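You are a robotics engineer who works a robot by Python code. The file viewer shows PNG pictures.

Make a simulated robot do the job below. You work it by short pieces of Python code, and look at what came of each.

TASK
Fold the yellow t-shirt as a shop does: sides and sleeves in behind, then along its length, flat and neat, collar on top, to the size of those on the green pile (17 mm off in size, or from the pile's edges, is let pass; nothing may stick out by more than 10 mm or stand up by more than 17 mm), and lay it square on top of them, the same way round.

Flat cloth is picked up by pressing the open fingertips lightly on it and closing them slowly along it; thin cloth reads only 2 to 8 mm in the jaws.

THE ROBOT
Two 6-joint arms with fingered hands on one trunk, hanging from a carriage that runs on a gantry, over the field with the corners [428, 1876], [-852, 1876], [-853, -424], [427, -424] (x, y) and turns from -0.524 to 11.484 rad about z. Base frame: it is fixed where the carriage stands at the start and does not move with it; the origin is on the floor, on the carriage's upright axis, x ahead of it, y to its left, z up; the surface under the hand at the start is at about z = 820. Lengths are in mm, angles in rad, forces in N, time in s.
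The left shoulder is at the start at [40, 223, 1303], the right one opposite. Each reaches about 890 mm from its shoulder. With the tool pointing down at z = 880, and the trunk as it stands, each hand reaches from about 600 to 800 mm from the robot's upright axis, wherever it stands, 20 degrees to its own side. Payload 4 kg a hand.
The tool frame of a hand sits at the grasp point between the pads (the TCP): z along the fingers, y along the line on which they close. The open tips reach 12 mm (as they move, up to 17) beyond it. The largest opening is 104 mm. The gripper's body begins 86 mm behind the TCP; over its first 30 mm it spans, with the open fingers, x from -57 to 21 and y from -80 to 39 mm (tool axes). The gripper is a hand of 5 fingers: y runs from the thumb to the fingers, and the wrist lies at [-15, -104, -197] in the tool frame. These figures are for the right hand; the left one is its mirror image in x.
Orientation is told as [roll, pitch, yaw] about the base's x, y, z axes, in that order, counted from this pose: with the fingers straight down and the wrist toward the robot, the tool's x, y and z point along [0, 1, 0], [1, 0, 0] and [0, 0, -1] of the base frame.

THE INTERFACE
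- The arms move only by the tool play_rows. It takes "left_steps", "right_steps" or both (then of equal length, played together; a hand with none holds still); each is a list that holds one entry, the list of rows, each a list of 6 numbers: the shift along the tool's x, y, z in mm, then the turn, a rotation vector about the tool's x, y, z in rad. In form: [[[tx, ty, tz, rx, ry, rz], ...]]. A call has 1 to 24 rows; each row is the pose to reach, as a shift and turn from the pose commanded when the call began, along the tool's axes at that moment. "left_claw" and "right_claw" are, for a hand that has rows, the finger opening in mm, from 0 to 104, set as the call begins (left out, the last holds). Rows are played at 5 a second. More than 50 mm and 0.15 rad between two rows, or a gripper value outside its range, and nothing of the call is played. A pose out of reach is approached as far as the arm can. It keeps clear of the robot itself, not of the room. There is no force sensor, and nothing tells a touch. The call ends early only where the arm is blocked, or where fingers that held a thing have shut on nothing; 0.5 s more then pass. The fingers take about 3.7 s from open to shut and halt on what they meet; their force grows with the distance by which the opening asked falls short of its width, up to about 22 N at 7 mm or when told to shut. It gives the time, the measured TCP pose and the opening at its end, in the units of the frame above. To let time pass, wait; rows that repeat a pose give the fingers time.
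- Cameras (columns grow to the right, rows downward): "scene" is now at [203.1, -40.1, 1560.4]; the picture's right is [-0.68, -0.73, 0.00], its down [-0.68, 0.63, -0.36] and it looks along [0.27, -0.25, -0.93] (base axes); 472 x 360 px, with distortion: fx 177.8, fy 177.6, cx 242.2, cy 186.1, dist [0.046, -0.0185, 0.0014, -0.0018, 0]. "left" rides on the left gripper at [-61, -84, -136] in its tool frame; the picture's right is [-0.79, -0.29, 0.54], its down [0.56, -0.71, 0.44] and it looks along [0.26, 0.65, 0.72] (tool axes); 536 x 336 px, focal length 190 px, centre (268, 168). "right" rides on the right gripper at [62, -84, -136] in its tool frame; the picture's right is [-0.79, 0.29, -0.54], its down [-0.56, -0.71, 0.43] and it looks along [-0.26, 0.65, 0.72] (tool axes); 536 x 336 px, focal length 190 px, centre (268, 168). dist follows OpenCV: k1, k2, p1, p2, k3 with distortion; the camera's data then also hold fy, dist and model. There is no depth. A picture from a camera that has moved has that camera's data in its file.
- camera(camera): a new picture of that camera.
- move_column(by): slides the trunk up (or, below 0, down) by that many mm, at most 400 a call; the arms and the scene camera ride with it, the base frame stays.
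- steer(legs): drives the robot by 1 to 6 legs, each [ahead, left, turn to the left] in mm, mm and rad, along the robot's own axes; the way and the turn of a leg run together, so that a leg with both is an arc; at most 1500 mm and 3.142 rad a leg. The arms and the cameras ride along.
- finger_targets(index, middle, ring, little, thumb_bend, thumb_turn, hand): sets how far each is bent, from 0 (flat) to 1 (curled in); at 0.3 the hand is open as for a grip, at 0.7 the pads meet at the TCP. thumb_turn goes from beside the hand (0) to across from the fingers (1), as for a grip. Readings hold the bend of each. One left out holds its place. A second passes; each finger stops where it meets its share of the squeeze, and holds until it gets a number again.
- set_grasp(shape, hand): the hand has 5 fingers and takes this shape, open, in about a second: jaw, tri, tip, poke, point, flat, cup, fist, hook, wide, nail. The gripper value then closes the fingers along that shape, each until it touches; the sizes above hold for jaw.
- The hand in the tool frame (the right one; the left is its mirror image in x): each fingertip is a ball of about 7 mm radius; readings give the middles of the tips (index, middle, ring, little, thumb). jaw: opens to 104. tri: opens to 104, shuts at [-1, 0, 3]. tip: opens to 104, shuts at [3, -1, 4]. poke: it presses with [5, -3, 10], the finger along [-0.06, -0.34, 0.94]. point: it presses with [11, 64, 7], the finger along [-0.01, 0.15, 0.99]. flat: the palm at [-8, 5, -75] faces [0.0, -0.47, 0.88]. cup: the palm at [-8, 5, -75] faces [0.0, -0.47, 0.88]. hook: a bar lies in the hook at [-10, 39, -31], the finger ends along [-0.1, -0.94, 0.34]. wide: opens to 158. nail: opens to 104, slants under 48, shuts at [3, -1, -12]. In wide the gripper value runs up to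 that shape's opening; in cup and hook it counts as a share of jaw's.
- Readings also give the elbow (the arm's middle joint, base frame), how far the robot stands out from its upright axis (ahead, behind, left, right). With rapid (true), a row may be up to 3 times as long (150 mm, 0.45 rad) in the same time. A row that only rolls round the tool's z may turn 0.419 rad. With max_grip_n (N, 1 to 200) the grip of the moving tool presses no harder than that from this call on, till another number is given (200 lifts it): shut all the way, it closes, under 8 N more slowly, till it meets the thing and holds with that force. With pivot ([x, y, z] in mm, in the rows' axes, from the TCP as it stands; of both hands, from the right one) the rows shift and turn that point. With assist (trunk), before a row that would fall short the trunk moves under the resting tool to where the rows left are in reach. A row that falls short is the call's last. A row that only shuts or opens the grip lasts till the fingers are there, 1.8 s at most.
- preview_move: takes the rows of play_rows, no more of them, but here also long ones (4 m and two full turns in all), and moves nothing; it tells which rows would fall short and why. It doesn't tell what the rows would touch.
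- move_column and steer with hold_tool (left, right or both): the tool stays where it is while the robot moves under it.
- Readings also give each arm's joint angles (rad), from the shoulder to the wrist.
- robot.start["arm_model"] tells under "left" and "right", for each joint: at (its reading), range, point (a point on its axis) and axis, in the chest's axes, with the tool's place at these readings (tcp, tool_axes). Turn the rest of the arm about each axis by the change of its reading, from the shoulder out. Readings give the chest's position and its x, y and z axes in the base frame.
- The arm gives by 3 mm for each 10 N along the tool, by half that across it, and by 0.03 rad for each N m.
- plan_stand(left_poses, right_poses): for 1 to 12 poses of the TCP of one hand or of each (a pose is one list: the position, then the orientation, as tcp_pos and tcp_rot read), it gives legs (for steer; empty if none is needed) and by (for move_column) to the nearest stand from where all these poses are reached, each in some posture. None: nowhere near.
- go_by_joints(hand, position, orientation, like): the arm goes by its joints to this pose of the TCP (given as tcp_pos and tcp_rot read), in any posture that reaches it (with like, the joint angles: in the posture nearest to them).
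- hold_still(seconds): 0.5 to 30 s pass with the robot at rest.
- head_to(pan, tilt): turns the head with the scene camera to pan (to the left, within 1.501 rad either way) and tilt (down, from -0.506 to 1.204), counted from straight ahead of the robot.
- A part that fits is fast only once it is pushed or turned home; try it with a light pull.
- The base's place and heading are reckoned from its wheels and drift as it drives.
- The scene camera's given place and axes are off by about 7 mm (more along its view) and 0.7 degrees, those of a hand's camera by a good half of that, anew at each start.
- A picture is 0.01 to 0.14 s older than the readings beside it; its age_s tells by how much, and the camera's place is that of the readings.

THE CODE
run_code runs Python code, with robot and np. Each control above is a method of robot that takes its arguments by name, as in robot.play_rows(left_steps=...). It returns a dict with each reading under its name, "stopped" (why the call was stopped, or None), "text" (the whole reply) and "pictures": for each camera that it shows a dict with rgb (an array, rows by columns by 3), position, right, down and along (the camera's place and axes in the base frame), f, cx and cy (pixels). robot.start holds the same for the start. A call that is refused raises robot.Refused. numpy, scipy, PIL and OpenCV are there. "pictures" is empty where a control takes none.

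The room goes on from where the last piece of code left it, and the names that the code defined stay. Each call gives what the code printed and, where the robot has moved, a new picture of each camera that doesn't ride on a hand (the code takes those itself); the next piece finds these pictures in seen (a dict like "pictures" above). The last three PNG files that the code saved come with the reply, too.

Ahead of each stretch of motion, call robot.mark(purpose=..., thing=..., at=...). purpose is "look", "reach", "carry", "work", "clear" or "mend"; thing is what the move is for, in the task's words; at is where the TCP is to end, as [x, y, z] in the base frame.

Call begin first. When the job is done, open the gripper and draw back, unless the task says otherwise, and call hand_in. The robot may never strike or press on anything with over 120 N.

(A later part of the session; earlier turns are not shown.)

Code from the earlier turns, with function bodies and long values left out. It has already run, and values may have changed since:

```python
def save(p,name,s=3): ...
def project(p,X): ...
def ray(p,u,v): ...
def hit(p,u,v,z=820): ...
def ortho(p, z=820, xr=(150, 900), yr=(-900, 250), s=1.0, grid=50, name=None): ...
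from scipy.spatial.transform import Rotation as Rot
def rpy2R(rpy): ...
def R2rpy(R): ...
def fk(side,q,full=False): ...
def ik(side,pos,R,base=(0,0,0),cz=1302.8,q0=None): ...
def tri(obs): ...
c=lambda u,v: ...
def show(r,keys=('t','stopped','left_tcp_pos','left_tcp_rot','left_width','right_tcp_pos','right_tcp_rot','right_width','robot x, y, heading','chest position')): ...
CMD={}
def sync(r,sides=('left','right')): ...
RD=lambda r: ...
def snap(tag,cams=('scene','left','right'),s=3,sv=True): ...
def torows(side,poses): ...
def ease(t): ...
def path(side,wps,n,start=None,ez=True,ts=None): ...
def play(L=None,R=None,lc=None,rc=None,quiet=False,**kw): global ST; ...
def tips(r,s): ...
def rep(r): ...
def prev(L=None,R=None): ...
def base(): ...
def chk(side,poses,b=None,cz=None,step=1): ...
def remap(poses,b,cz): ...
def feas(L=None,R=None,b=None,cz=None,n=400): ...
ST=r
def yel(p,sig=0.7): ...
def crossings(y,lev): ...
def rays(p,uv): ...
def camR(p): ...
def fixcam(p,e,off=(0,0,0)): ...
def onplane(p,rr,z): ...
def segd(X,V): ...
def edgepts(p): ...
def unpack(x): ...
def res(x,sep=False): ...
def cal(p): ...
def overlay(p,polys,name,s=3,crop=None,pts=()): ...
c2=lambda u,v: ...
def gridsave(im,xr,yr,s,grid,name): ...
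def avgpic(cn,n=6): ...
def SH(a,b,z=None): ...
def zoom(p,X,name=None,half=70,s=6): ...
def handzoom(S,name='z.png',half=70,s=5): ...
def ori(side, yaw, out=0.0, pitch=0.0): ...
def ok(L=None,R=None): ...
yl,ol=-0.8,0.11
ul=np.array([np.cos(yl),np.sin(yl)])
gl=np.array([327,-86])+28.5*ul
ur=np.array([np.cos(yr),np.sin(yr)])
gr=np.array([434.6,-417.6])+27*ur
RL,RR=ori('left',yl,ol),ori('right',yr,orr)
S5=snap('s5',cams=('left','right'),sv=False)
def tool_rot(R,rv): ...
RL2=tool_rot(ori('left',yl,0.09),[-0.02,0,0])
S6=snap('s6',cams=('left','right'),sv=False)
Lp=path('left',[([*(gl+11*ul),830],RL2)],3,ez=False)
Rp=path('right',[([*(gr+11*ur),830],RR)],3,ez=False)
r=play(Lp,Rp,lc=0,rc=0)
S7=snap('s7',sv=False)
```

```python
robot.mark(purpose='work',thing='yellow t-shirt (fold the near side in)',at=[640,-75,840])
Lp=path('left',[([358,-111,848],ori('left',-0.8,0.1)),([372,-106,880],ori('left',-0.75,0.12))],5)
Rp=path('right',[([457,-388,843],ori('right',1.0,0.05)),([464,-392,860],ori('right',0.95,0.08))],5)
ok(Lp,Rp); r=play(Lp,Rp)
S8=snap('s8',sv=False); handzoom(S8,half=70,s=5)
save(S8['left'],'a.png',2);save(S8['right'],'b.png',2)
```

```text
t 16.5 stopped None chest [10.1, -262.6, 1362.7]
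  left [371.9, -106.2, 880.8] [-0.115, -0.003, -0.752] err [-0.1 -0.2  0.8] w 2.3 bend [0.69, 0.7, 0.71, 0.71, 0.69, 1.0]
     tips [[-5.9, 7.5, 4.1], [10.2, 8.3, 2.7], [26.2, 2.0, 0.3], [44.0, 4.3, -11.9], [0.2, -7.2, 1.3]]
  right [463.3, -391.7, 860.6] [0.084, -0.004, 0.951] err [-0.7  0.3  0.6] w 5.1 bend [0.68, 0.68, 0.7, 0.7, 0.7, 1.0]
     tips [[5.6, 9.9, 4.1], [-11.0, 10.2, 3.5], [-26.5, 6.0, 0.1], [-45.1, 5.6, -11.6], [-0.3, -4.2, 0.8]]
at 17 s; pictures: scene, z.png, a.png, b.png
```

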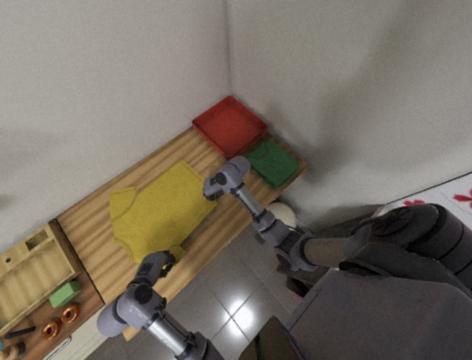

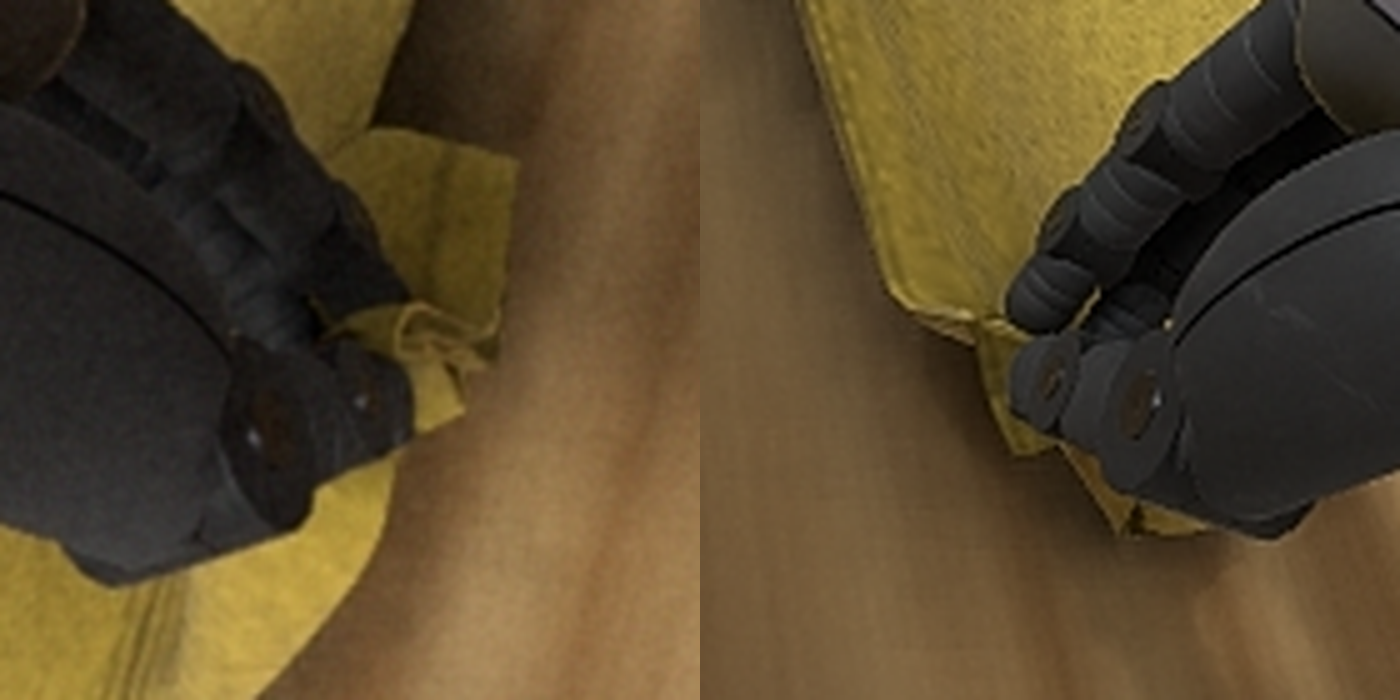

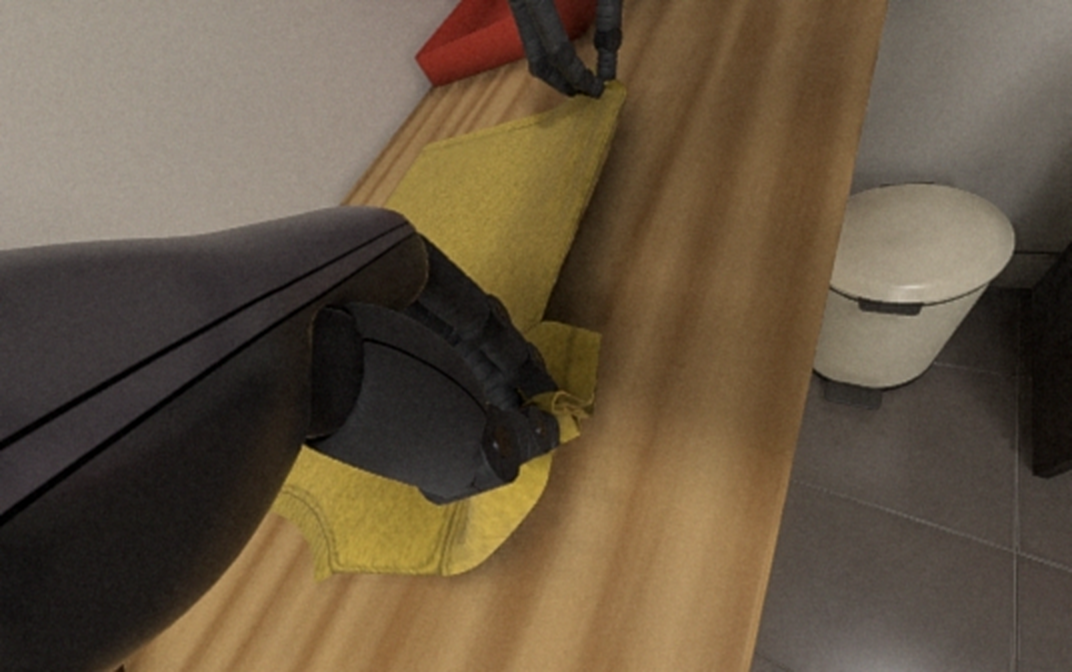

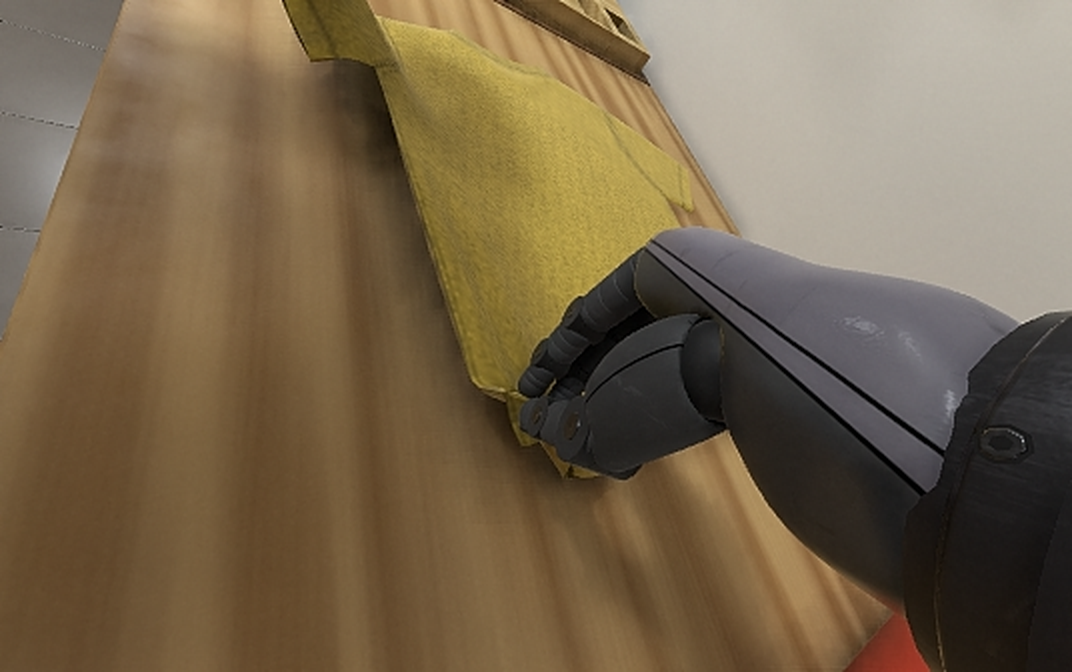

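```python
O=np.array([589.,-419.])
for pl,yl_,ol_ in((0.3,-0.6,0.1),(0.45,-0.6,0.05),(0.45,-0.3,0.1),(0.55,-0.3,0.1),(0.6,0.0,0.2)):
    chk('left',[(SH(320,26,842),ori('left',yl_,ol_,pl))])
for pr,yr_,or_ in((0.5,0.9,0.05),(0.6,0.9,0.0),(0.6,0.5,0.15),(0.7,0.5,0.15),(0.8,0.2,0.3),(0.8,0.0,0.35)):
    chk('right',[(SH(36,-60,842),ori('right',yr_,or_,pr))])
```

```text
left [597. -98. 842.] [-0.27  0.25 -0.62] q [ 0.64 -0.06  0.    0.92  0.37 -1.35 -0.52] e 0.0 m 0.13 elb [ 281.  -55. 1106.] wr [ 591.  -11. 1048.]
left [597. -98. 842.] [-0.32  0.37 -0.65] q [ 0.79 -0.07  0.    0.65  0.34 -1.35 -0.51] e 0.0 m 0.12 elb [ 316.  -59. 1142.] wr [ 618.  -19. 1050.]
left [597. -98. 842.] [-0.24  0.43 -0.33] q [ 0.69 -0.1   0.    0.82  0.17 -1.35 -0.17] e 0.0 m 0.09 elb [ 292.  -71. 1118.] wr [ 602.  -34. 1056.]
left [597. -98. 842.] [-0.28  0.52 -0.35] q [ 0.82 -0.1   0.    0.58  0.19 -1.33 -0.16] e 0.0 m 0.09 elb [ 322.  -68. 1152.] wr [ 623.  -34. 1055.]
left [597. -98. 842.] [-0.2  0.6  0. ] q [ 0.79 -0.12  0.    0.62  0.07 -1.35  0.18] e 0.0 m 0.07 elb [ 315.  -75. 1144.] wr [ 619.  -44. 1058.]
right [ 527. -386.  842.] [0.45 0.3  0.96] q [ 0.6  -0.09  0.    0.96  0.45 -1.62 -0.68] e 0.0 m 0.1 elb [ 270. -449. 1098.] wr [ 581. -484. 1036.]
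right [ 527. -386.  842.] [0.49 0.36 0.99] q [ 0.67 -0.1   0.    0.84  0.42 -1.63 -0.68] e 0.0 m 0.09 elb [ 287. -446. 1113.] wr [ 595. -477. 1035.]
right [ 527. -386.  842.] [0.47 0.52 0.58] q [ 0.59 -0.12  0.    0.98  0.31 -1.6  -0.25] e 0.0 m 0.07 elb [ 266. -441. 1095.] wr [ 578. -475. 1041.]
right [ 527. -386.  842.] [0.53 0.6  0.62] q [ 0.69 -0.11  0.    0.79  0.33 -1.61 -0.24] e 0.0 m 0.08 elb [ 292. -444. 1118.] wr [ 597. -475. 1035.]
right [ 527. -386.  842.] [0.5  0.78 0.28] q [ 0.69 -0.1   0.    0.77  0.29 -1.61  0.11] e 0.0 m 0.09 elb [ 293. -445. 1119.] wr [ 598. -478. 1033.]
right [ 527. -386.  842.] [0.35 0.8  0.  ] q [ 0.62 -0.13  0.    0.91  0.18 -1.63  0.32] e 0.0 m 0.06 elb [ 273. -436. 1102.] wr [ 584. -468. 1042.]
at 17 s; pictures: none, as the robot has not moved
```

```python
Lp=path('left',[(SH(318,-165,915),ori('left',-0.65,0.12,0.08)),(SH(320,-95,932),ori('left',-0.5,0.12,0.2)),(SH(320,-30,912),ori('left',-0.4,0.12,0.32)),(SH(320,8,870),ori('left',-0.3,0.1,0.42))],13)
Rp=path('right',[(SH(33,-112,864),ori('right',0.85,0.1,0.12)),(SH(34,-95,866),ori('right',0.7,0.15,0.32)),(SH(35,-78,862),ori('right',0.55,0.2,0.5)),(SH(35,-66,853),ori('right',0.45,0.2,0.65))],13,ts=[0,0.22,0.48,0.75,1])
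ok(Lp,Rp); r=play(Lp,Rp)
S9=snap('s9',sv=False)
save(S9['left'],'a.png',2);save(S9['right'],'b.png',2)
ortho(cal(S9['scene']),z=822,xr=(280,900),yr=(-500,120),s=1.6,name='c.png');
```

```text
t 19.7 stopped None chest [10.1, -262.6, 1362.7]
  left [579.7, -98.7, 871.1] [-0.229, 0.396, -0.326] err [0.2 0.3 1.1] w 0.0 bend [0.69, 0.7, 0.72, 0.72, 0.7, 1.0]
     tips [[-6.6, 7.1, 3.9], [10.5, 6.5, 4.0], [26.5, 0.0, 0.1], [42.6, 2.0, -12.1], [1.1, -7.9, 2.7]]
  right [521.1, -387.3, 853.2] [0.524, 0.574, 0.548] err [-0.1  0.4  0.2] w 3.5 bend [0.69, 0.68, 0.71, 0.71, 0.7, 1.0]
     tips [[5.6, 9.3, 4.4], [-11.0, 10.2, 3.5], [-26.5, 4.5, 0.0], [-45.1, 5.6, -11.6], [-2.6, -0.5, -0.4]]
at 20 s; pictures: scene, a.png, b.png, c.png
```

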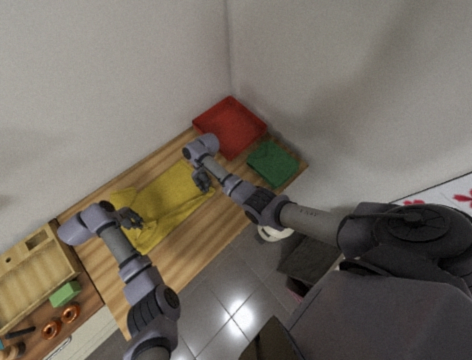

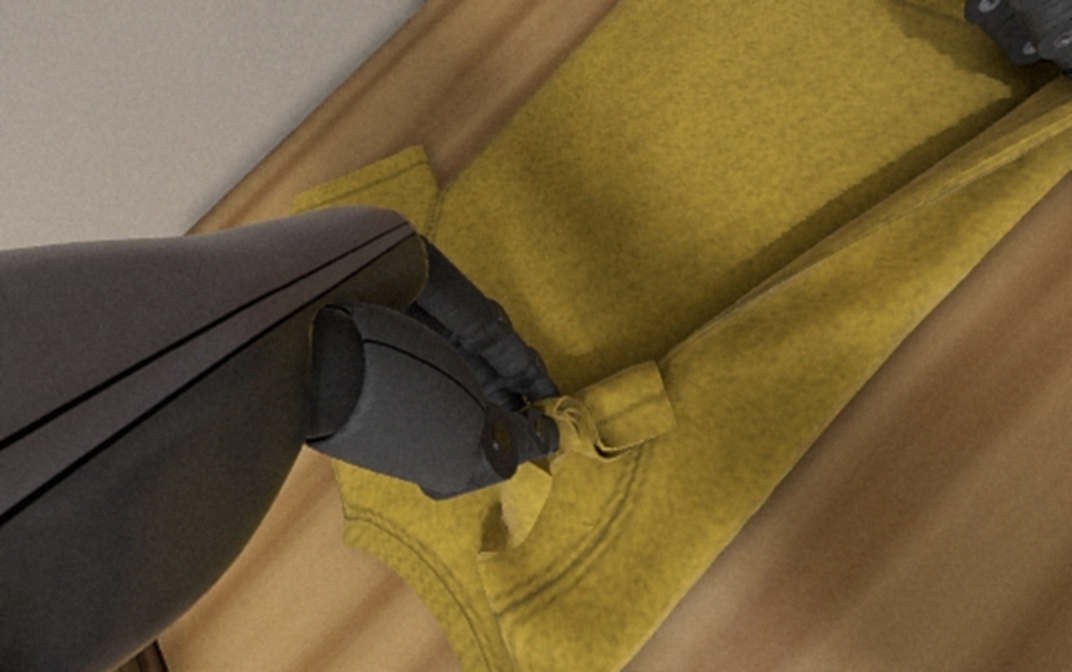

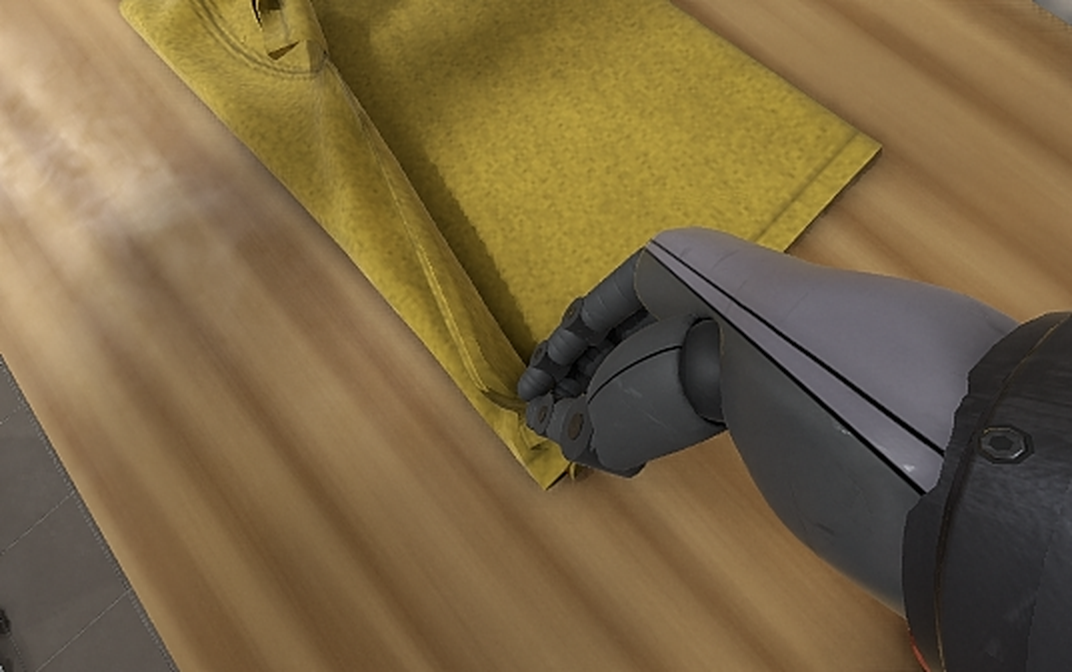

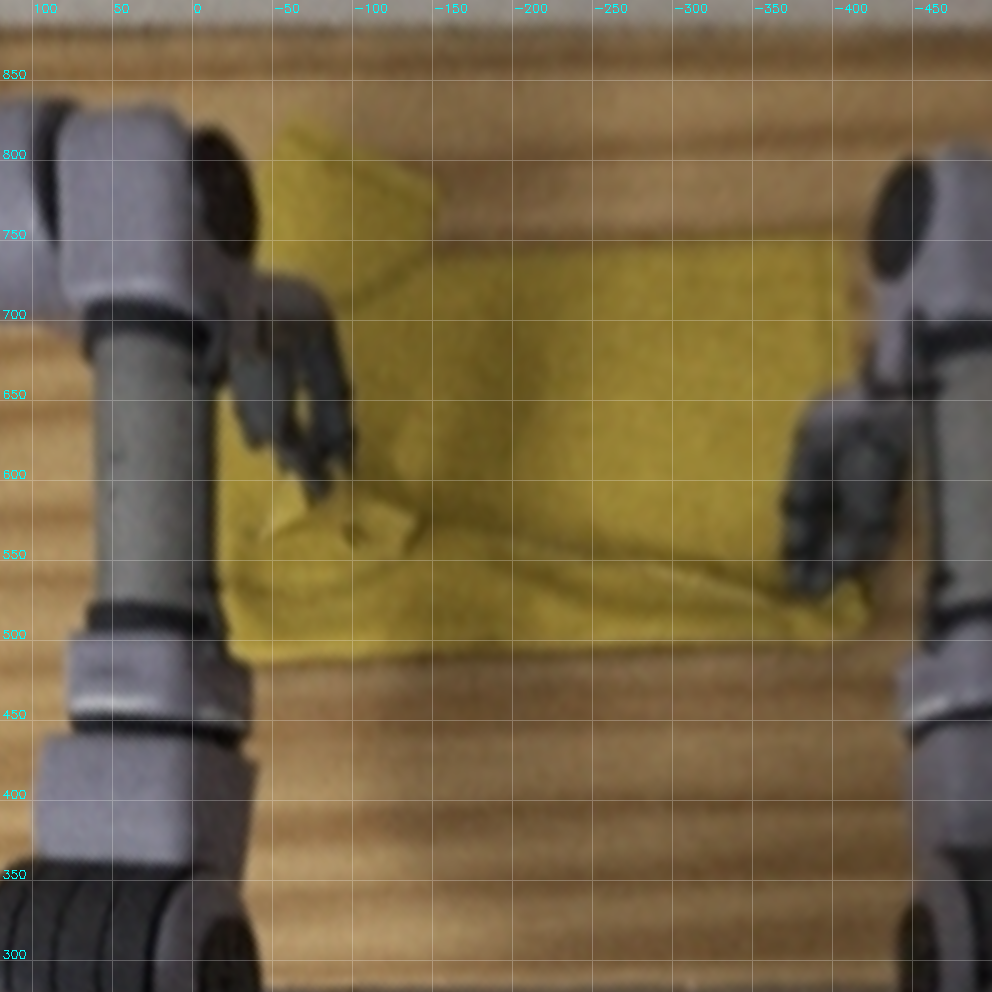

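```python
RLe=ori('left',-0.3,0.1,0.48); RRe=ori('right',0.45,0.2,0.7)
Lp=path('left',[(SH(322,15,842),RLe)],4); Rp=path('right',[(SH(34,-59,844),RRe)],4)
ok(Lp,Rp); r=play(Lp,Rp)
robot.mark(purpose='clear',thing='yellow t-shirt (near flap)',at=list(SH(322,22,852)))
Lp=path('left',[(SH(322,22,850),RLe)],6); Rp=path('right',[(SH(34,-52,853),RRe)],6)
ok(Lp,Rp); r=play(Lp,Rp,lc=30,rc=30)
S10=snap('s10',sv=False); handzoom(S10,half=90,s=4)
ortho(cal(S10['scene']),z=824,xr=(400,900),yr=(-500,120),s=1.6,name='c.png');
```

```text
t 21.3 stopped None chest [10.2, -262.7, 1362.7]
  left [586.4, -95.9, 843.0] [-0.248, 0.45, -0.335] err [0.  0.8 1. ] w 0.0 bend [0.69, 0.7, 0.72, 0.72, 0.7, 1.0]
     tips [[-6.6, 7.1, 3.9], [10.5, 6.5, 4.0], [26.5, 0.0, 0.1], [42.6, 2.0, -12.1], [1.1, -7.9, 2.7]]
  right [528.3, -387.8, 844.7] [0.55, 0.613, 0.566] err [0.1 0.5 0.7] w 3.5 bend [0.69, 0.68, 0.71, 0.71, 0.7, 1.0]
     tips [[5.6, 9.3, 4.4], [-11.0, 10.2, 3.5], [-26.5, 4.5, 0.0], [-45.1, 5.6, -11.6], [-2.6, -0.5, -0.4]]
t 23.0 stopped None chest [10.3, -262.8, 1362.7]
  left [593.5, -95.8, 850.6] [-0.248, 0.45, -0.335] err [0.1 0.5 0.6] w 29.6 bend [0.58, 0.59, 0.58, 0.59, 0.59, 1.0]
     tips [[-7.4, 22.3, 3.9], [9.6, 22.1, 4.0], [28.0, 22.4, 1.4], [48.5, 23.0, -12.7], [0.1, -23.4, 2.6]]
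  right [536.0, -387.3, 854.3] [0.545, 0.611, 0.562] err [0.8 0.6 1.3] w 30.8 bend [0.58, 0.58, 0.58, 0.58, 0.57, 1.0]
     tips [[6.9, 22.2, 3.5], [-9.6, 22.2, 4.5], [-27.8, 23.5, -0.2], [-48.4, 23.2, -11.9], [-0.2, -22.7, 2.9]]
at 23 s; pictures: scene, z.png, c.png
```

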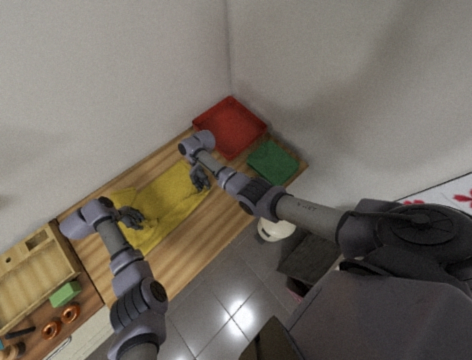

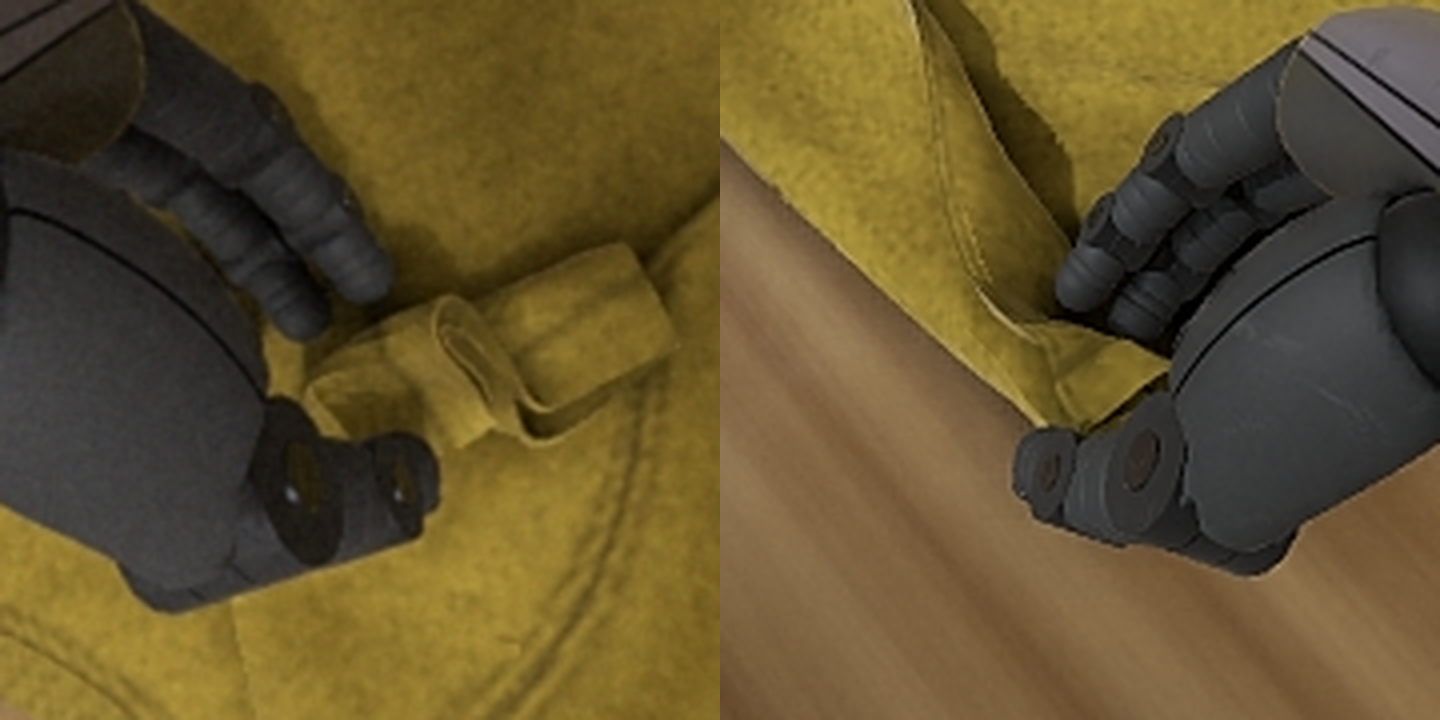

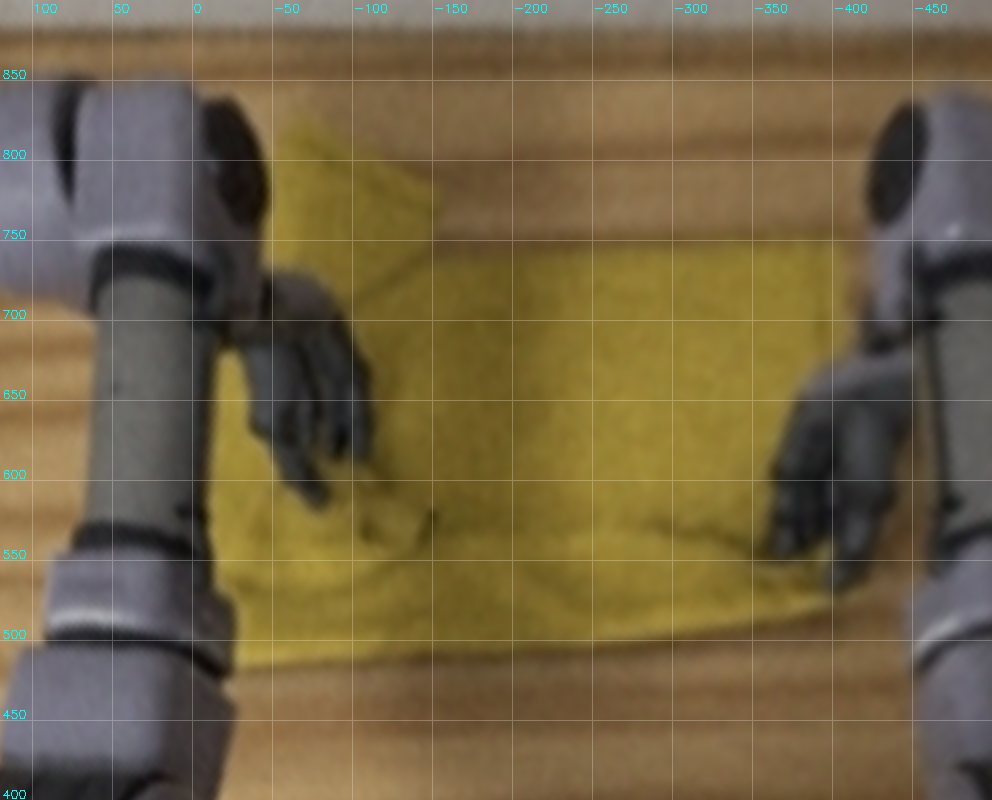

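```python
print(np.round(tips(ST,'left'),1),np.round(tips(ST,'right'),1))
pl=avgpic('left'); pr=avgpic('right'); psn=avgpic('scene',8)
ortho(cal(pl),z=828,xr=(460,680),yr=(-260,40),s=4,grid=20,name='a.png')
ortho(cal(pr),z=828,xr=(460,680),yr=(-470,-170),s=4,grid=20,name='b.png')
ortho(cal(psn),z=828,xr=(440,700),yr=(-470,60),s=2.6,grid=20,name='c.png');
```

```text
[[ 609.  -109.8  839.1]
 [ 612.5  -93.6  835.4]
 [ 618.   -75.9  833.4]
 [ 629.7  -55.3  841. ]
 [ 572.4  -89.   858.5]] [[ 547.6 -370.9  842. ]
 [ 550.2 -385.3  834.3]
 [ 558.1 -401.6  829.2]
 [ 570.2 -422.   828.8]
 [ 518.3 -396.9  865.2]]
at 23 s; pictures: a.png, b.png, c.png
```

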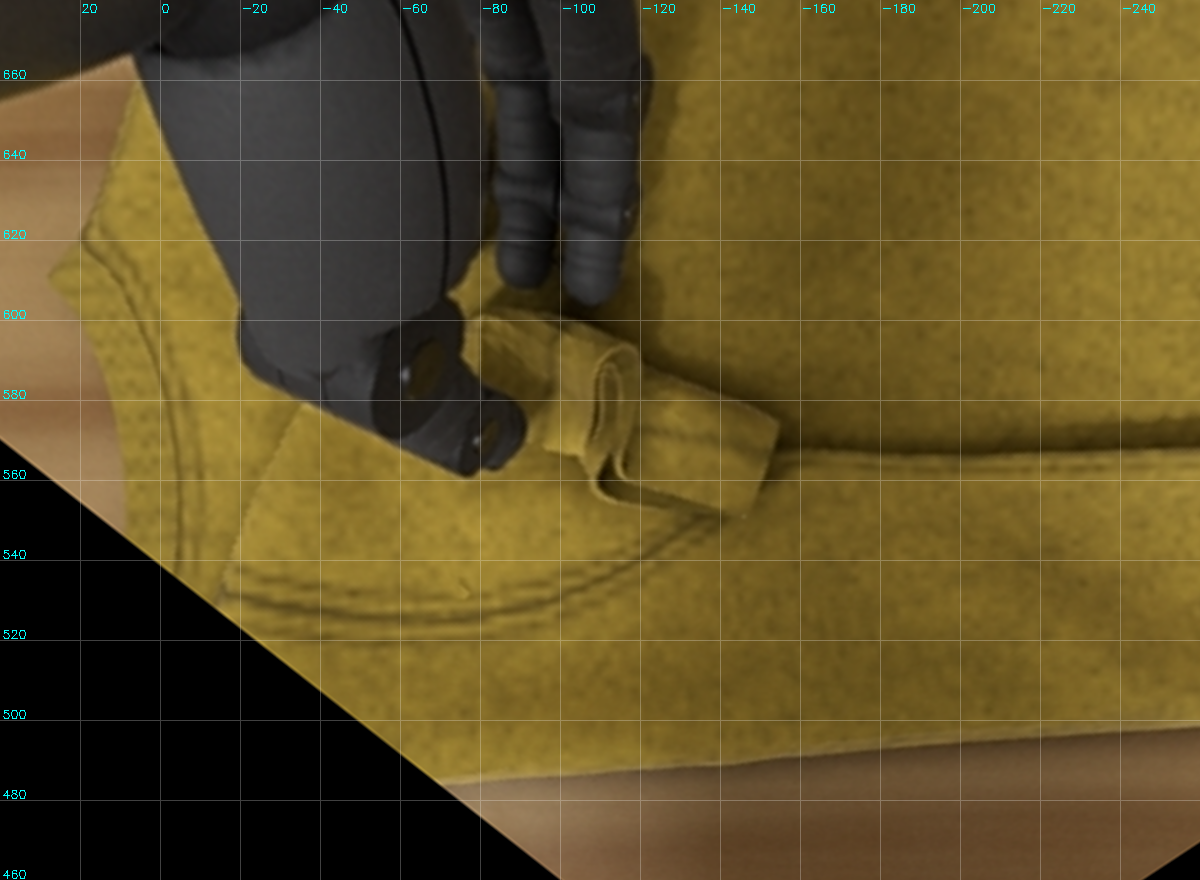

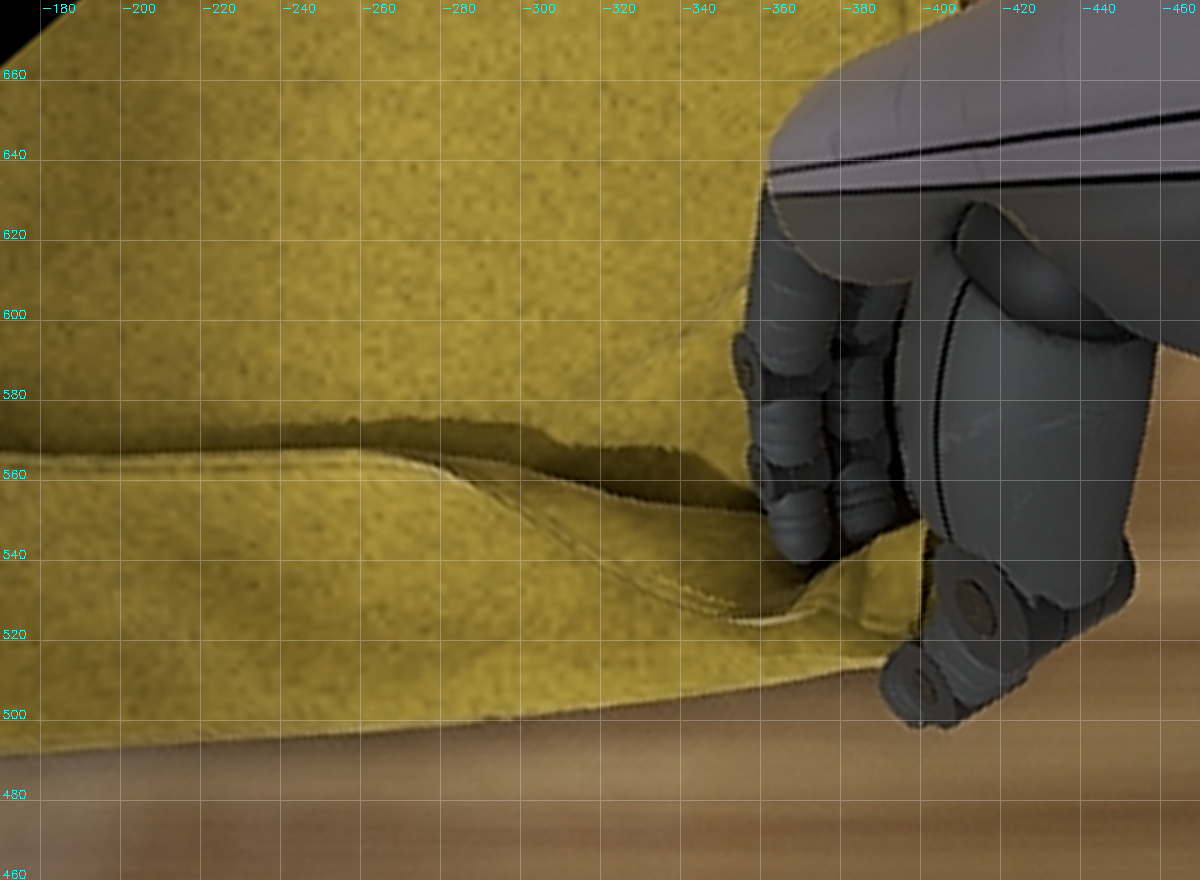

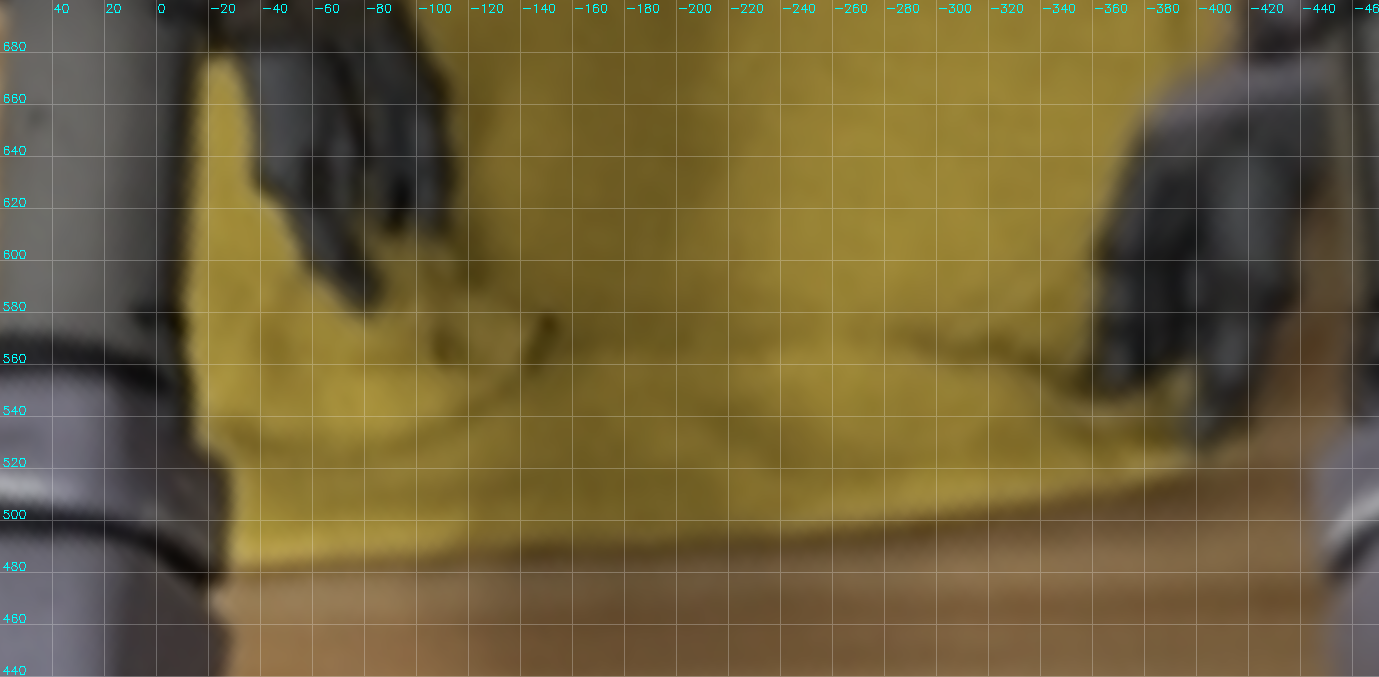

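```python
save(pl,'a.png',3); save(pr,'b.png',3)
```

```text
at 23 s; pictures: a.png, b.png
```

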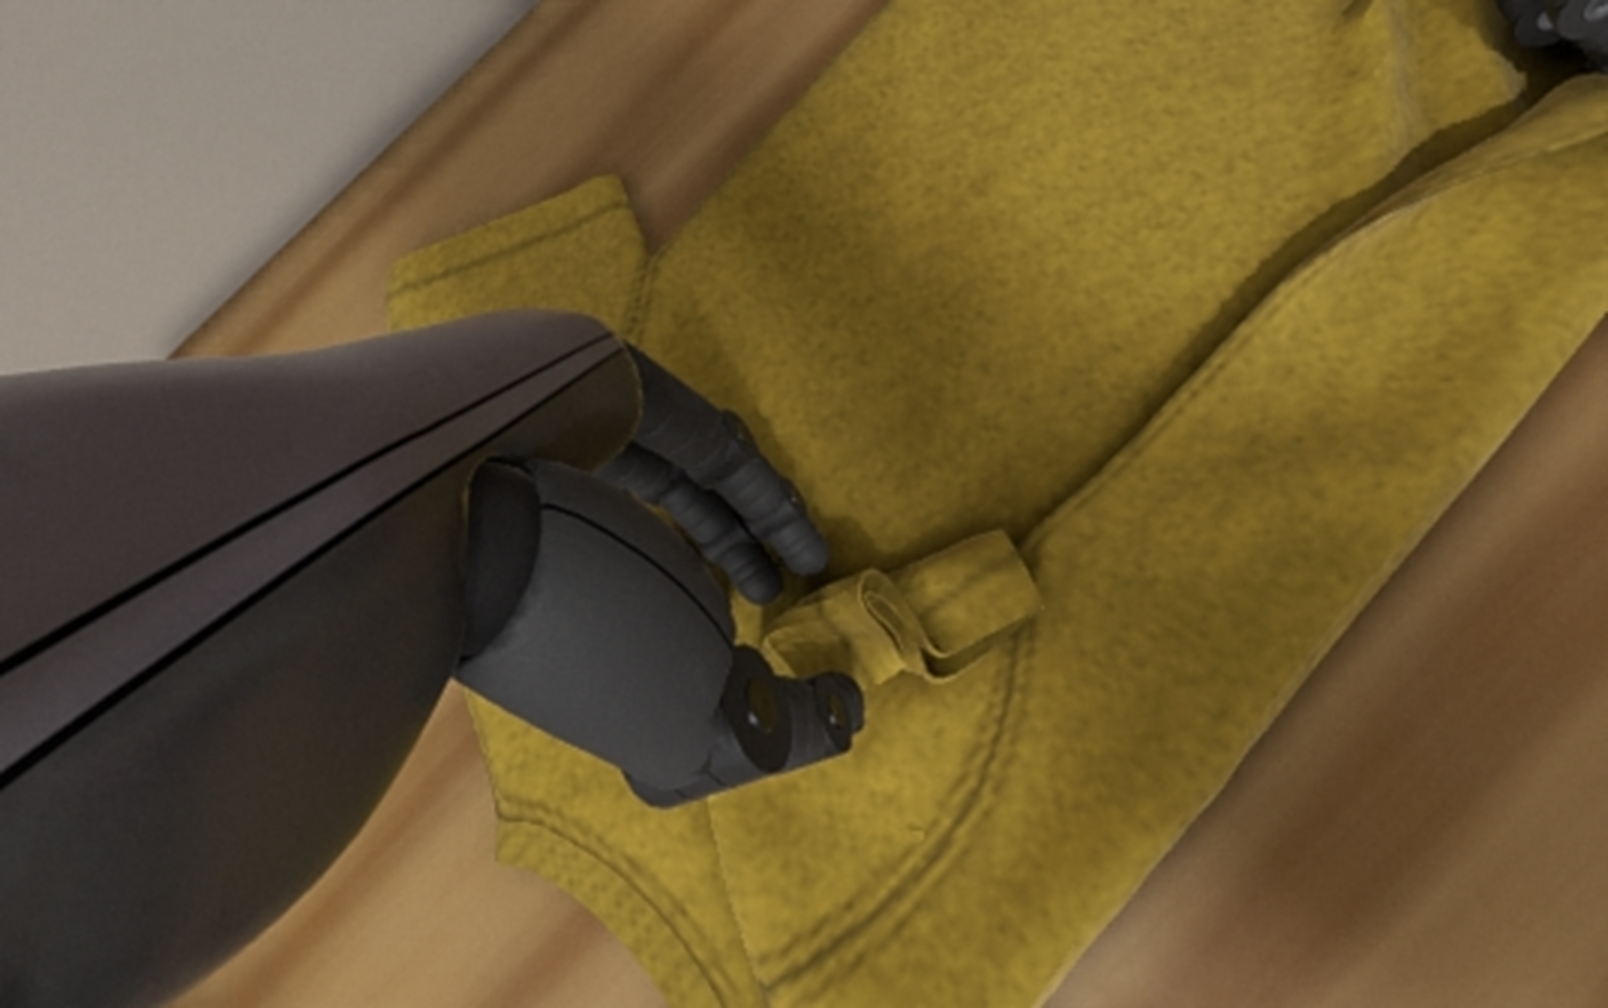

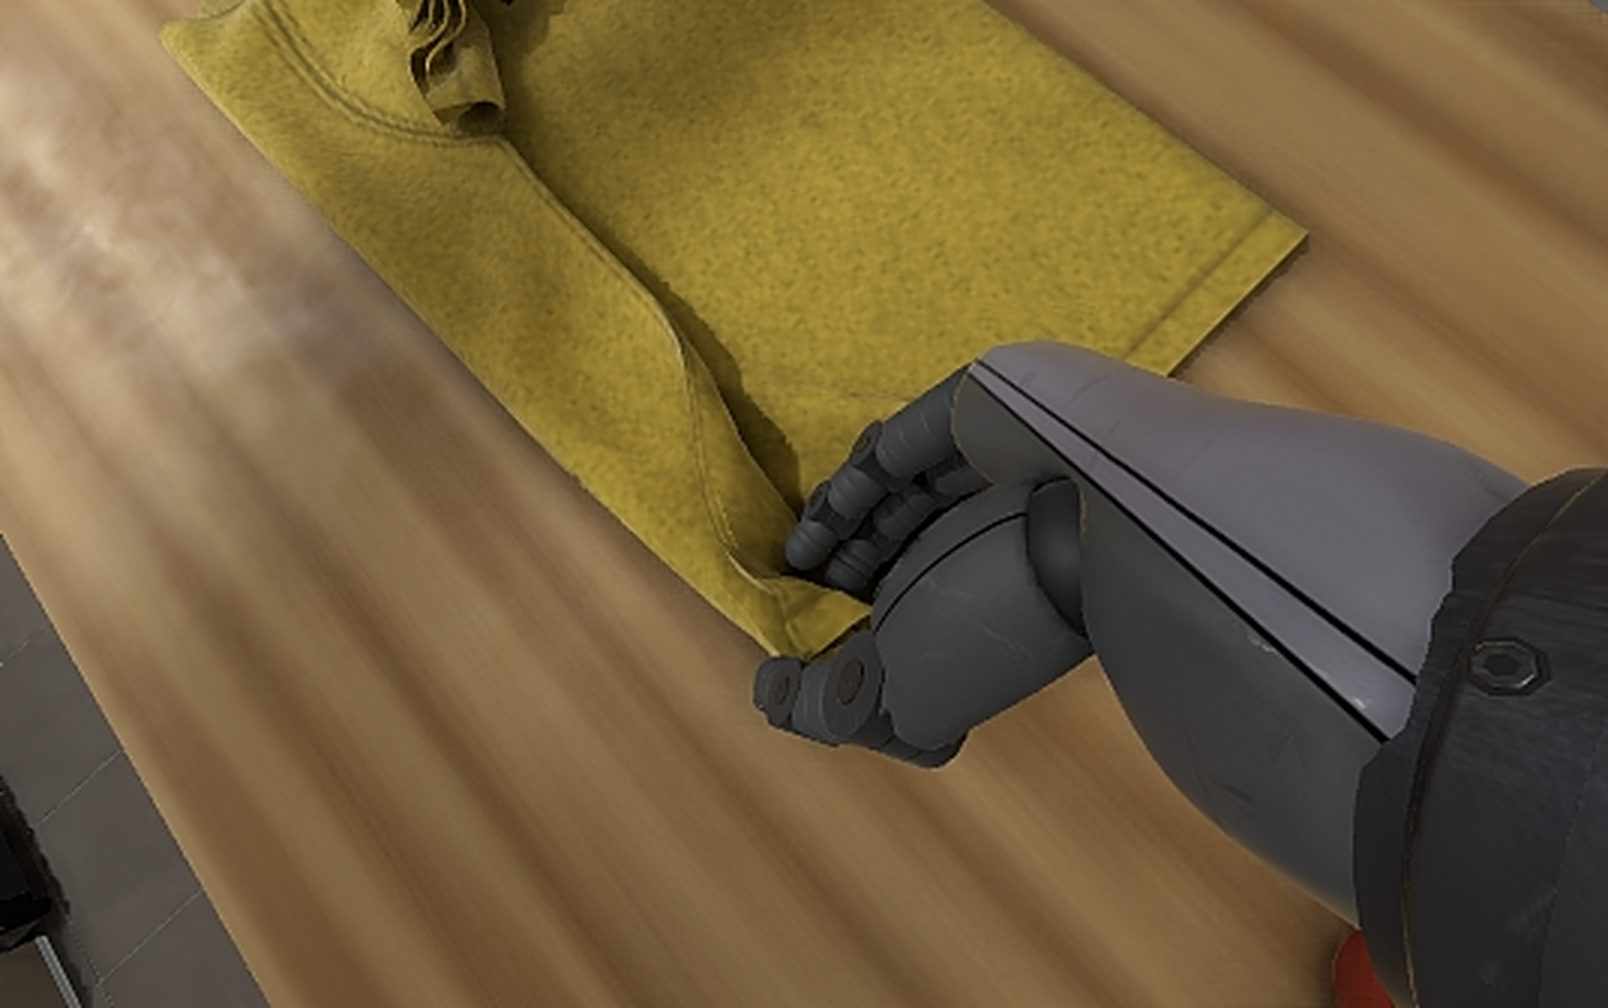

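```python
print('sleeve roll',tri([(cal(pl),*c(1042,608)),(cal(pr),*c(437,110))]),tri([(cal(pl),*c(1003,530)),(cal(pr),*c(500,108))]))
print('armpit',tri([(cal(pl),*c(1022,543)),(cal(pr),*c(508,140))]))
def thumbpose(X,R,w): # TCP so that the thumb's ball is at X
    return (np.asarray(X,float)-R@np.array([0,-(w/2+8.3),2.8]),R)
robot.mark(purpose='mend',thing='yellow t-shirt (hem pushed in, ends turned back)',at=[525,-385,860])
pR=CMD['right'][0]
RLs=ori('left',-0.45,0.2,-0.08); RRs=ori('right',0.6,0.3,-0.05)
tl=thumbpose([543,-93,850],RLs,56); tr=thumbpose([478,-395,858],RRs,56)
Rp1=path('right',[(pR+[-18,-5,-0.5],RRe)],4)
ok(None,Rp1); r=play(None,Rp1)
Lp=path('left',[(CMD['left'][0]+[0,0,12],ori('left',-0.35,0.12,0.38)),tl],8)
Rp=path('right',[(CMD['right'][0]+[3,0,16],ori('right',0.47,0.22,0.6)),tr],8,ts=[0,0.25,1])
chk('left',Lp[1::3]);chk('right',Rp[1::3])
ok(Lp,Rp); r=play(Lp[:2],Rp[:2],quiet=True); r=play(Lp[2:],Rp[2:],lc=56,rc=56)
print(np.round(tips(ST,'left'),1),np.round(tips(ST,'right'),1))
S11=snap('s11',sv=False); save(S11['left'],'a.png',2); save(S11['right'],'b.png',2)
ortho(cal(avgpic('scene',6)),z=828,xr=(440,780),yr=(-470,60),s=2.4,grid=20,name='c.png');
```

```text
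sleeve roll (array([ 553.68129811, -143.29668193,  841.57876031]), [array([-1., -1.]), array([-0.7,  0.4])]) (array([ 574.03751327, -153.47633391,  833.94447707]), [array([-0.1, -0.1]), array([-0.1,  0. ])])
armpit (array([ 567.73354473, -156.56106978,  824.56982199]), [array([-0.4, -0.4]), array([-0.3,  0.2])])
t 24.2 stopped None chest [10.4, -262.7, 1362.7]
  left [593.9, -95.8, 850.9] [-0.248, 0.45, -0.335] err [0.5 0.5 0.9] w 29.6 bend [0.58, 0.59, 0.58, 0.59, 0.59, 1.0]
     tips [[-7.4, 22.3, 3.9], [9.6, 22.1, 4.0], [28.0, 22.4, 1.4], [48.5, 23.0, -12.7], [0.1, -23.4, 2.6]]
  right [519.2, -391.7, 854.0] [0.545, 0.611, 0.56] err [2.  1.2 1.5] w 30.8 bend [0.58, 0.58, 0.58, 0.58, 0.57, 1.0]
     tips [[6.9, 22.2, 3.5], [-9.6, 22.2, 4.5], [-28.3, 23.2, 0.5], [-48.4, 23.2, -11.9], [-0.2, -22.7, 2.9]]
left [593. -96. 862.] [-0.26  0.36 -0.37] q [ 0.61 -0.09  0.    1.03  0.22 -1.42 -0.21] e 0.0 m 0.1 elb [ 273.  -67. 1100.] wr [ 587.  -24. 1074.]
left [ 587. -101.  861.] [-0.21  0.11 -0.41] q [ 0.42 -0.09  0.    1.31  0.29 -1.3  -0.33] e 0.0 m 0.1 elb [ 218.  -66. 1062.] wr [ 533.  -16. 1061.]
left [ 576. -108.  855.] [-0.17 -0.07 -0.45] q [ 0.28 -0.09  0.    1.46  0.37 -1.16 -0.45] e 0.0 m 0.1 elb [ 175.  -65. 1042.] wr [ 490.  -14. 1039.]
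right [ 520. -393.  867.] [0.53 0.55 0.55] q [ 0.57 -0.09  0.    1.09  0.37 -1.71 -0.16] e 0.0 m 0.1 elb [ 261. -450. 1090.] wr [ 575. -490. 1061.]
right [ 517. -387.  867.] [0.38 0.21 0.56] q [ 0.34 -0.1   0.    1.46  0.4  -1.56 -0.33] e 0.0 m 0.09 elb [ 195. -447. 1050.] wr [ 510. -495. 1063.]
right [ 508. -375.  862.] [ 0.27 -0.04  0.6 ] q [ 0.17 -0.11  0.    1.65  0.47 -1.37 -0.51] e 0.0 m 0.08 elb [ 139. -443. 1031.] wr [ 454. -494. 1044.]
t 26.9 stopped None chest [10.2, -262.7, 1362.7]
  left [575.0, -107.6, 856.3] [-0.157, -0.073, -0.454] err [-0.6  0.7  0.9] w 55.0 bend [0.48, 0.48, 0.49, 0.49, 0.49, 1.0]
     tips [[-9.7, 34.8, 4.5], [10.7, 35.0, 4.5], [29.5, 35.0, 1.0], [50.2, 35.2, -11.8], [-0.4, -36.3, 2.6]]
  right [507.8, -374.8, 862.1] [0.27, -0.042, 0.602] err [-0.5  0.4 -0.1] w 54.2 bend [0.49, 0.49, 0.49, 0.49, 0.5, 1.0]
     tips [[9.3, 34.3, 4.1], [-9.6, 35.4, 4.0], [-29.1, 35.0, -0.8], [-49.4, 34.5, -12.2], [-0.1, -36.6, 3.3]]
[[ 601.9 -132.2  855.9]
 [ 611.1 -114.2  852.8]
 [ 619.4  -97.   853.3]
 [ 628.9  -76.7  862.7]
 [ 542.3  -92.5  851.2]] [[ 530.4 -347.1  862.1]
 [ 541.8 -361.4  857.2]
 [ 552.9 -378.1  856.6]
 [ 565.1 -397.2  862.1]
 [ 477.3 -394.8  857.4]]
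at 27 s; pictures: scene, a.png, b.png, c.png
```

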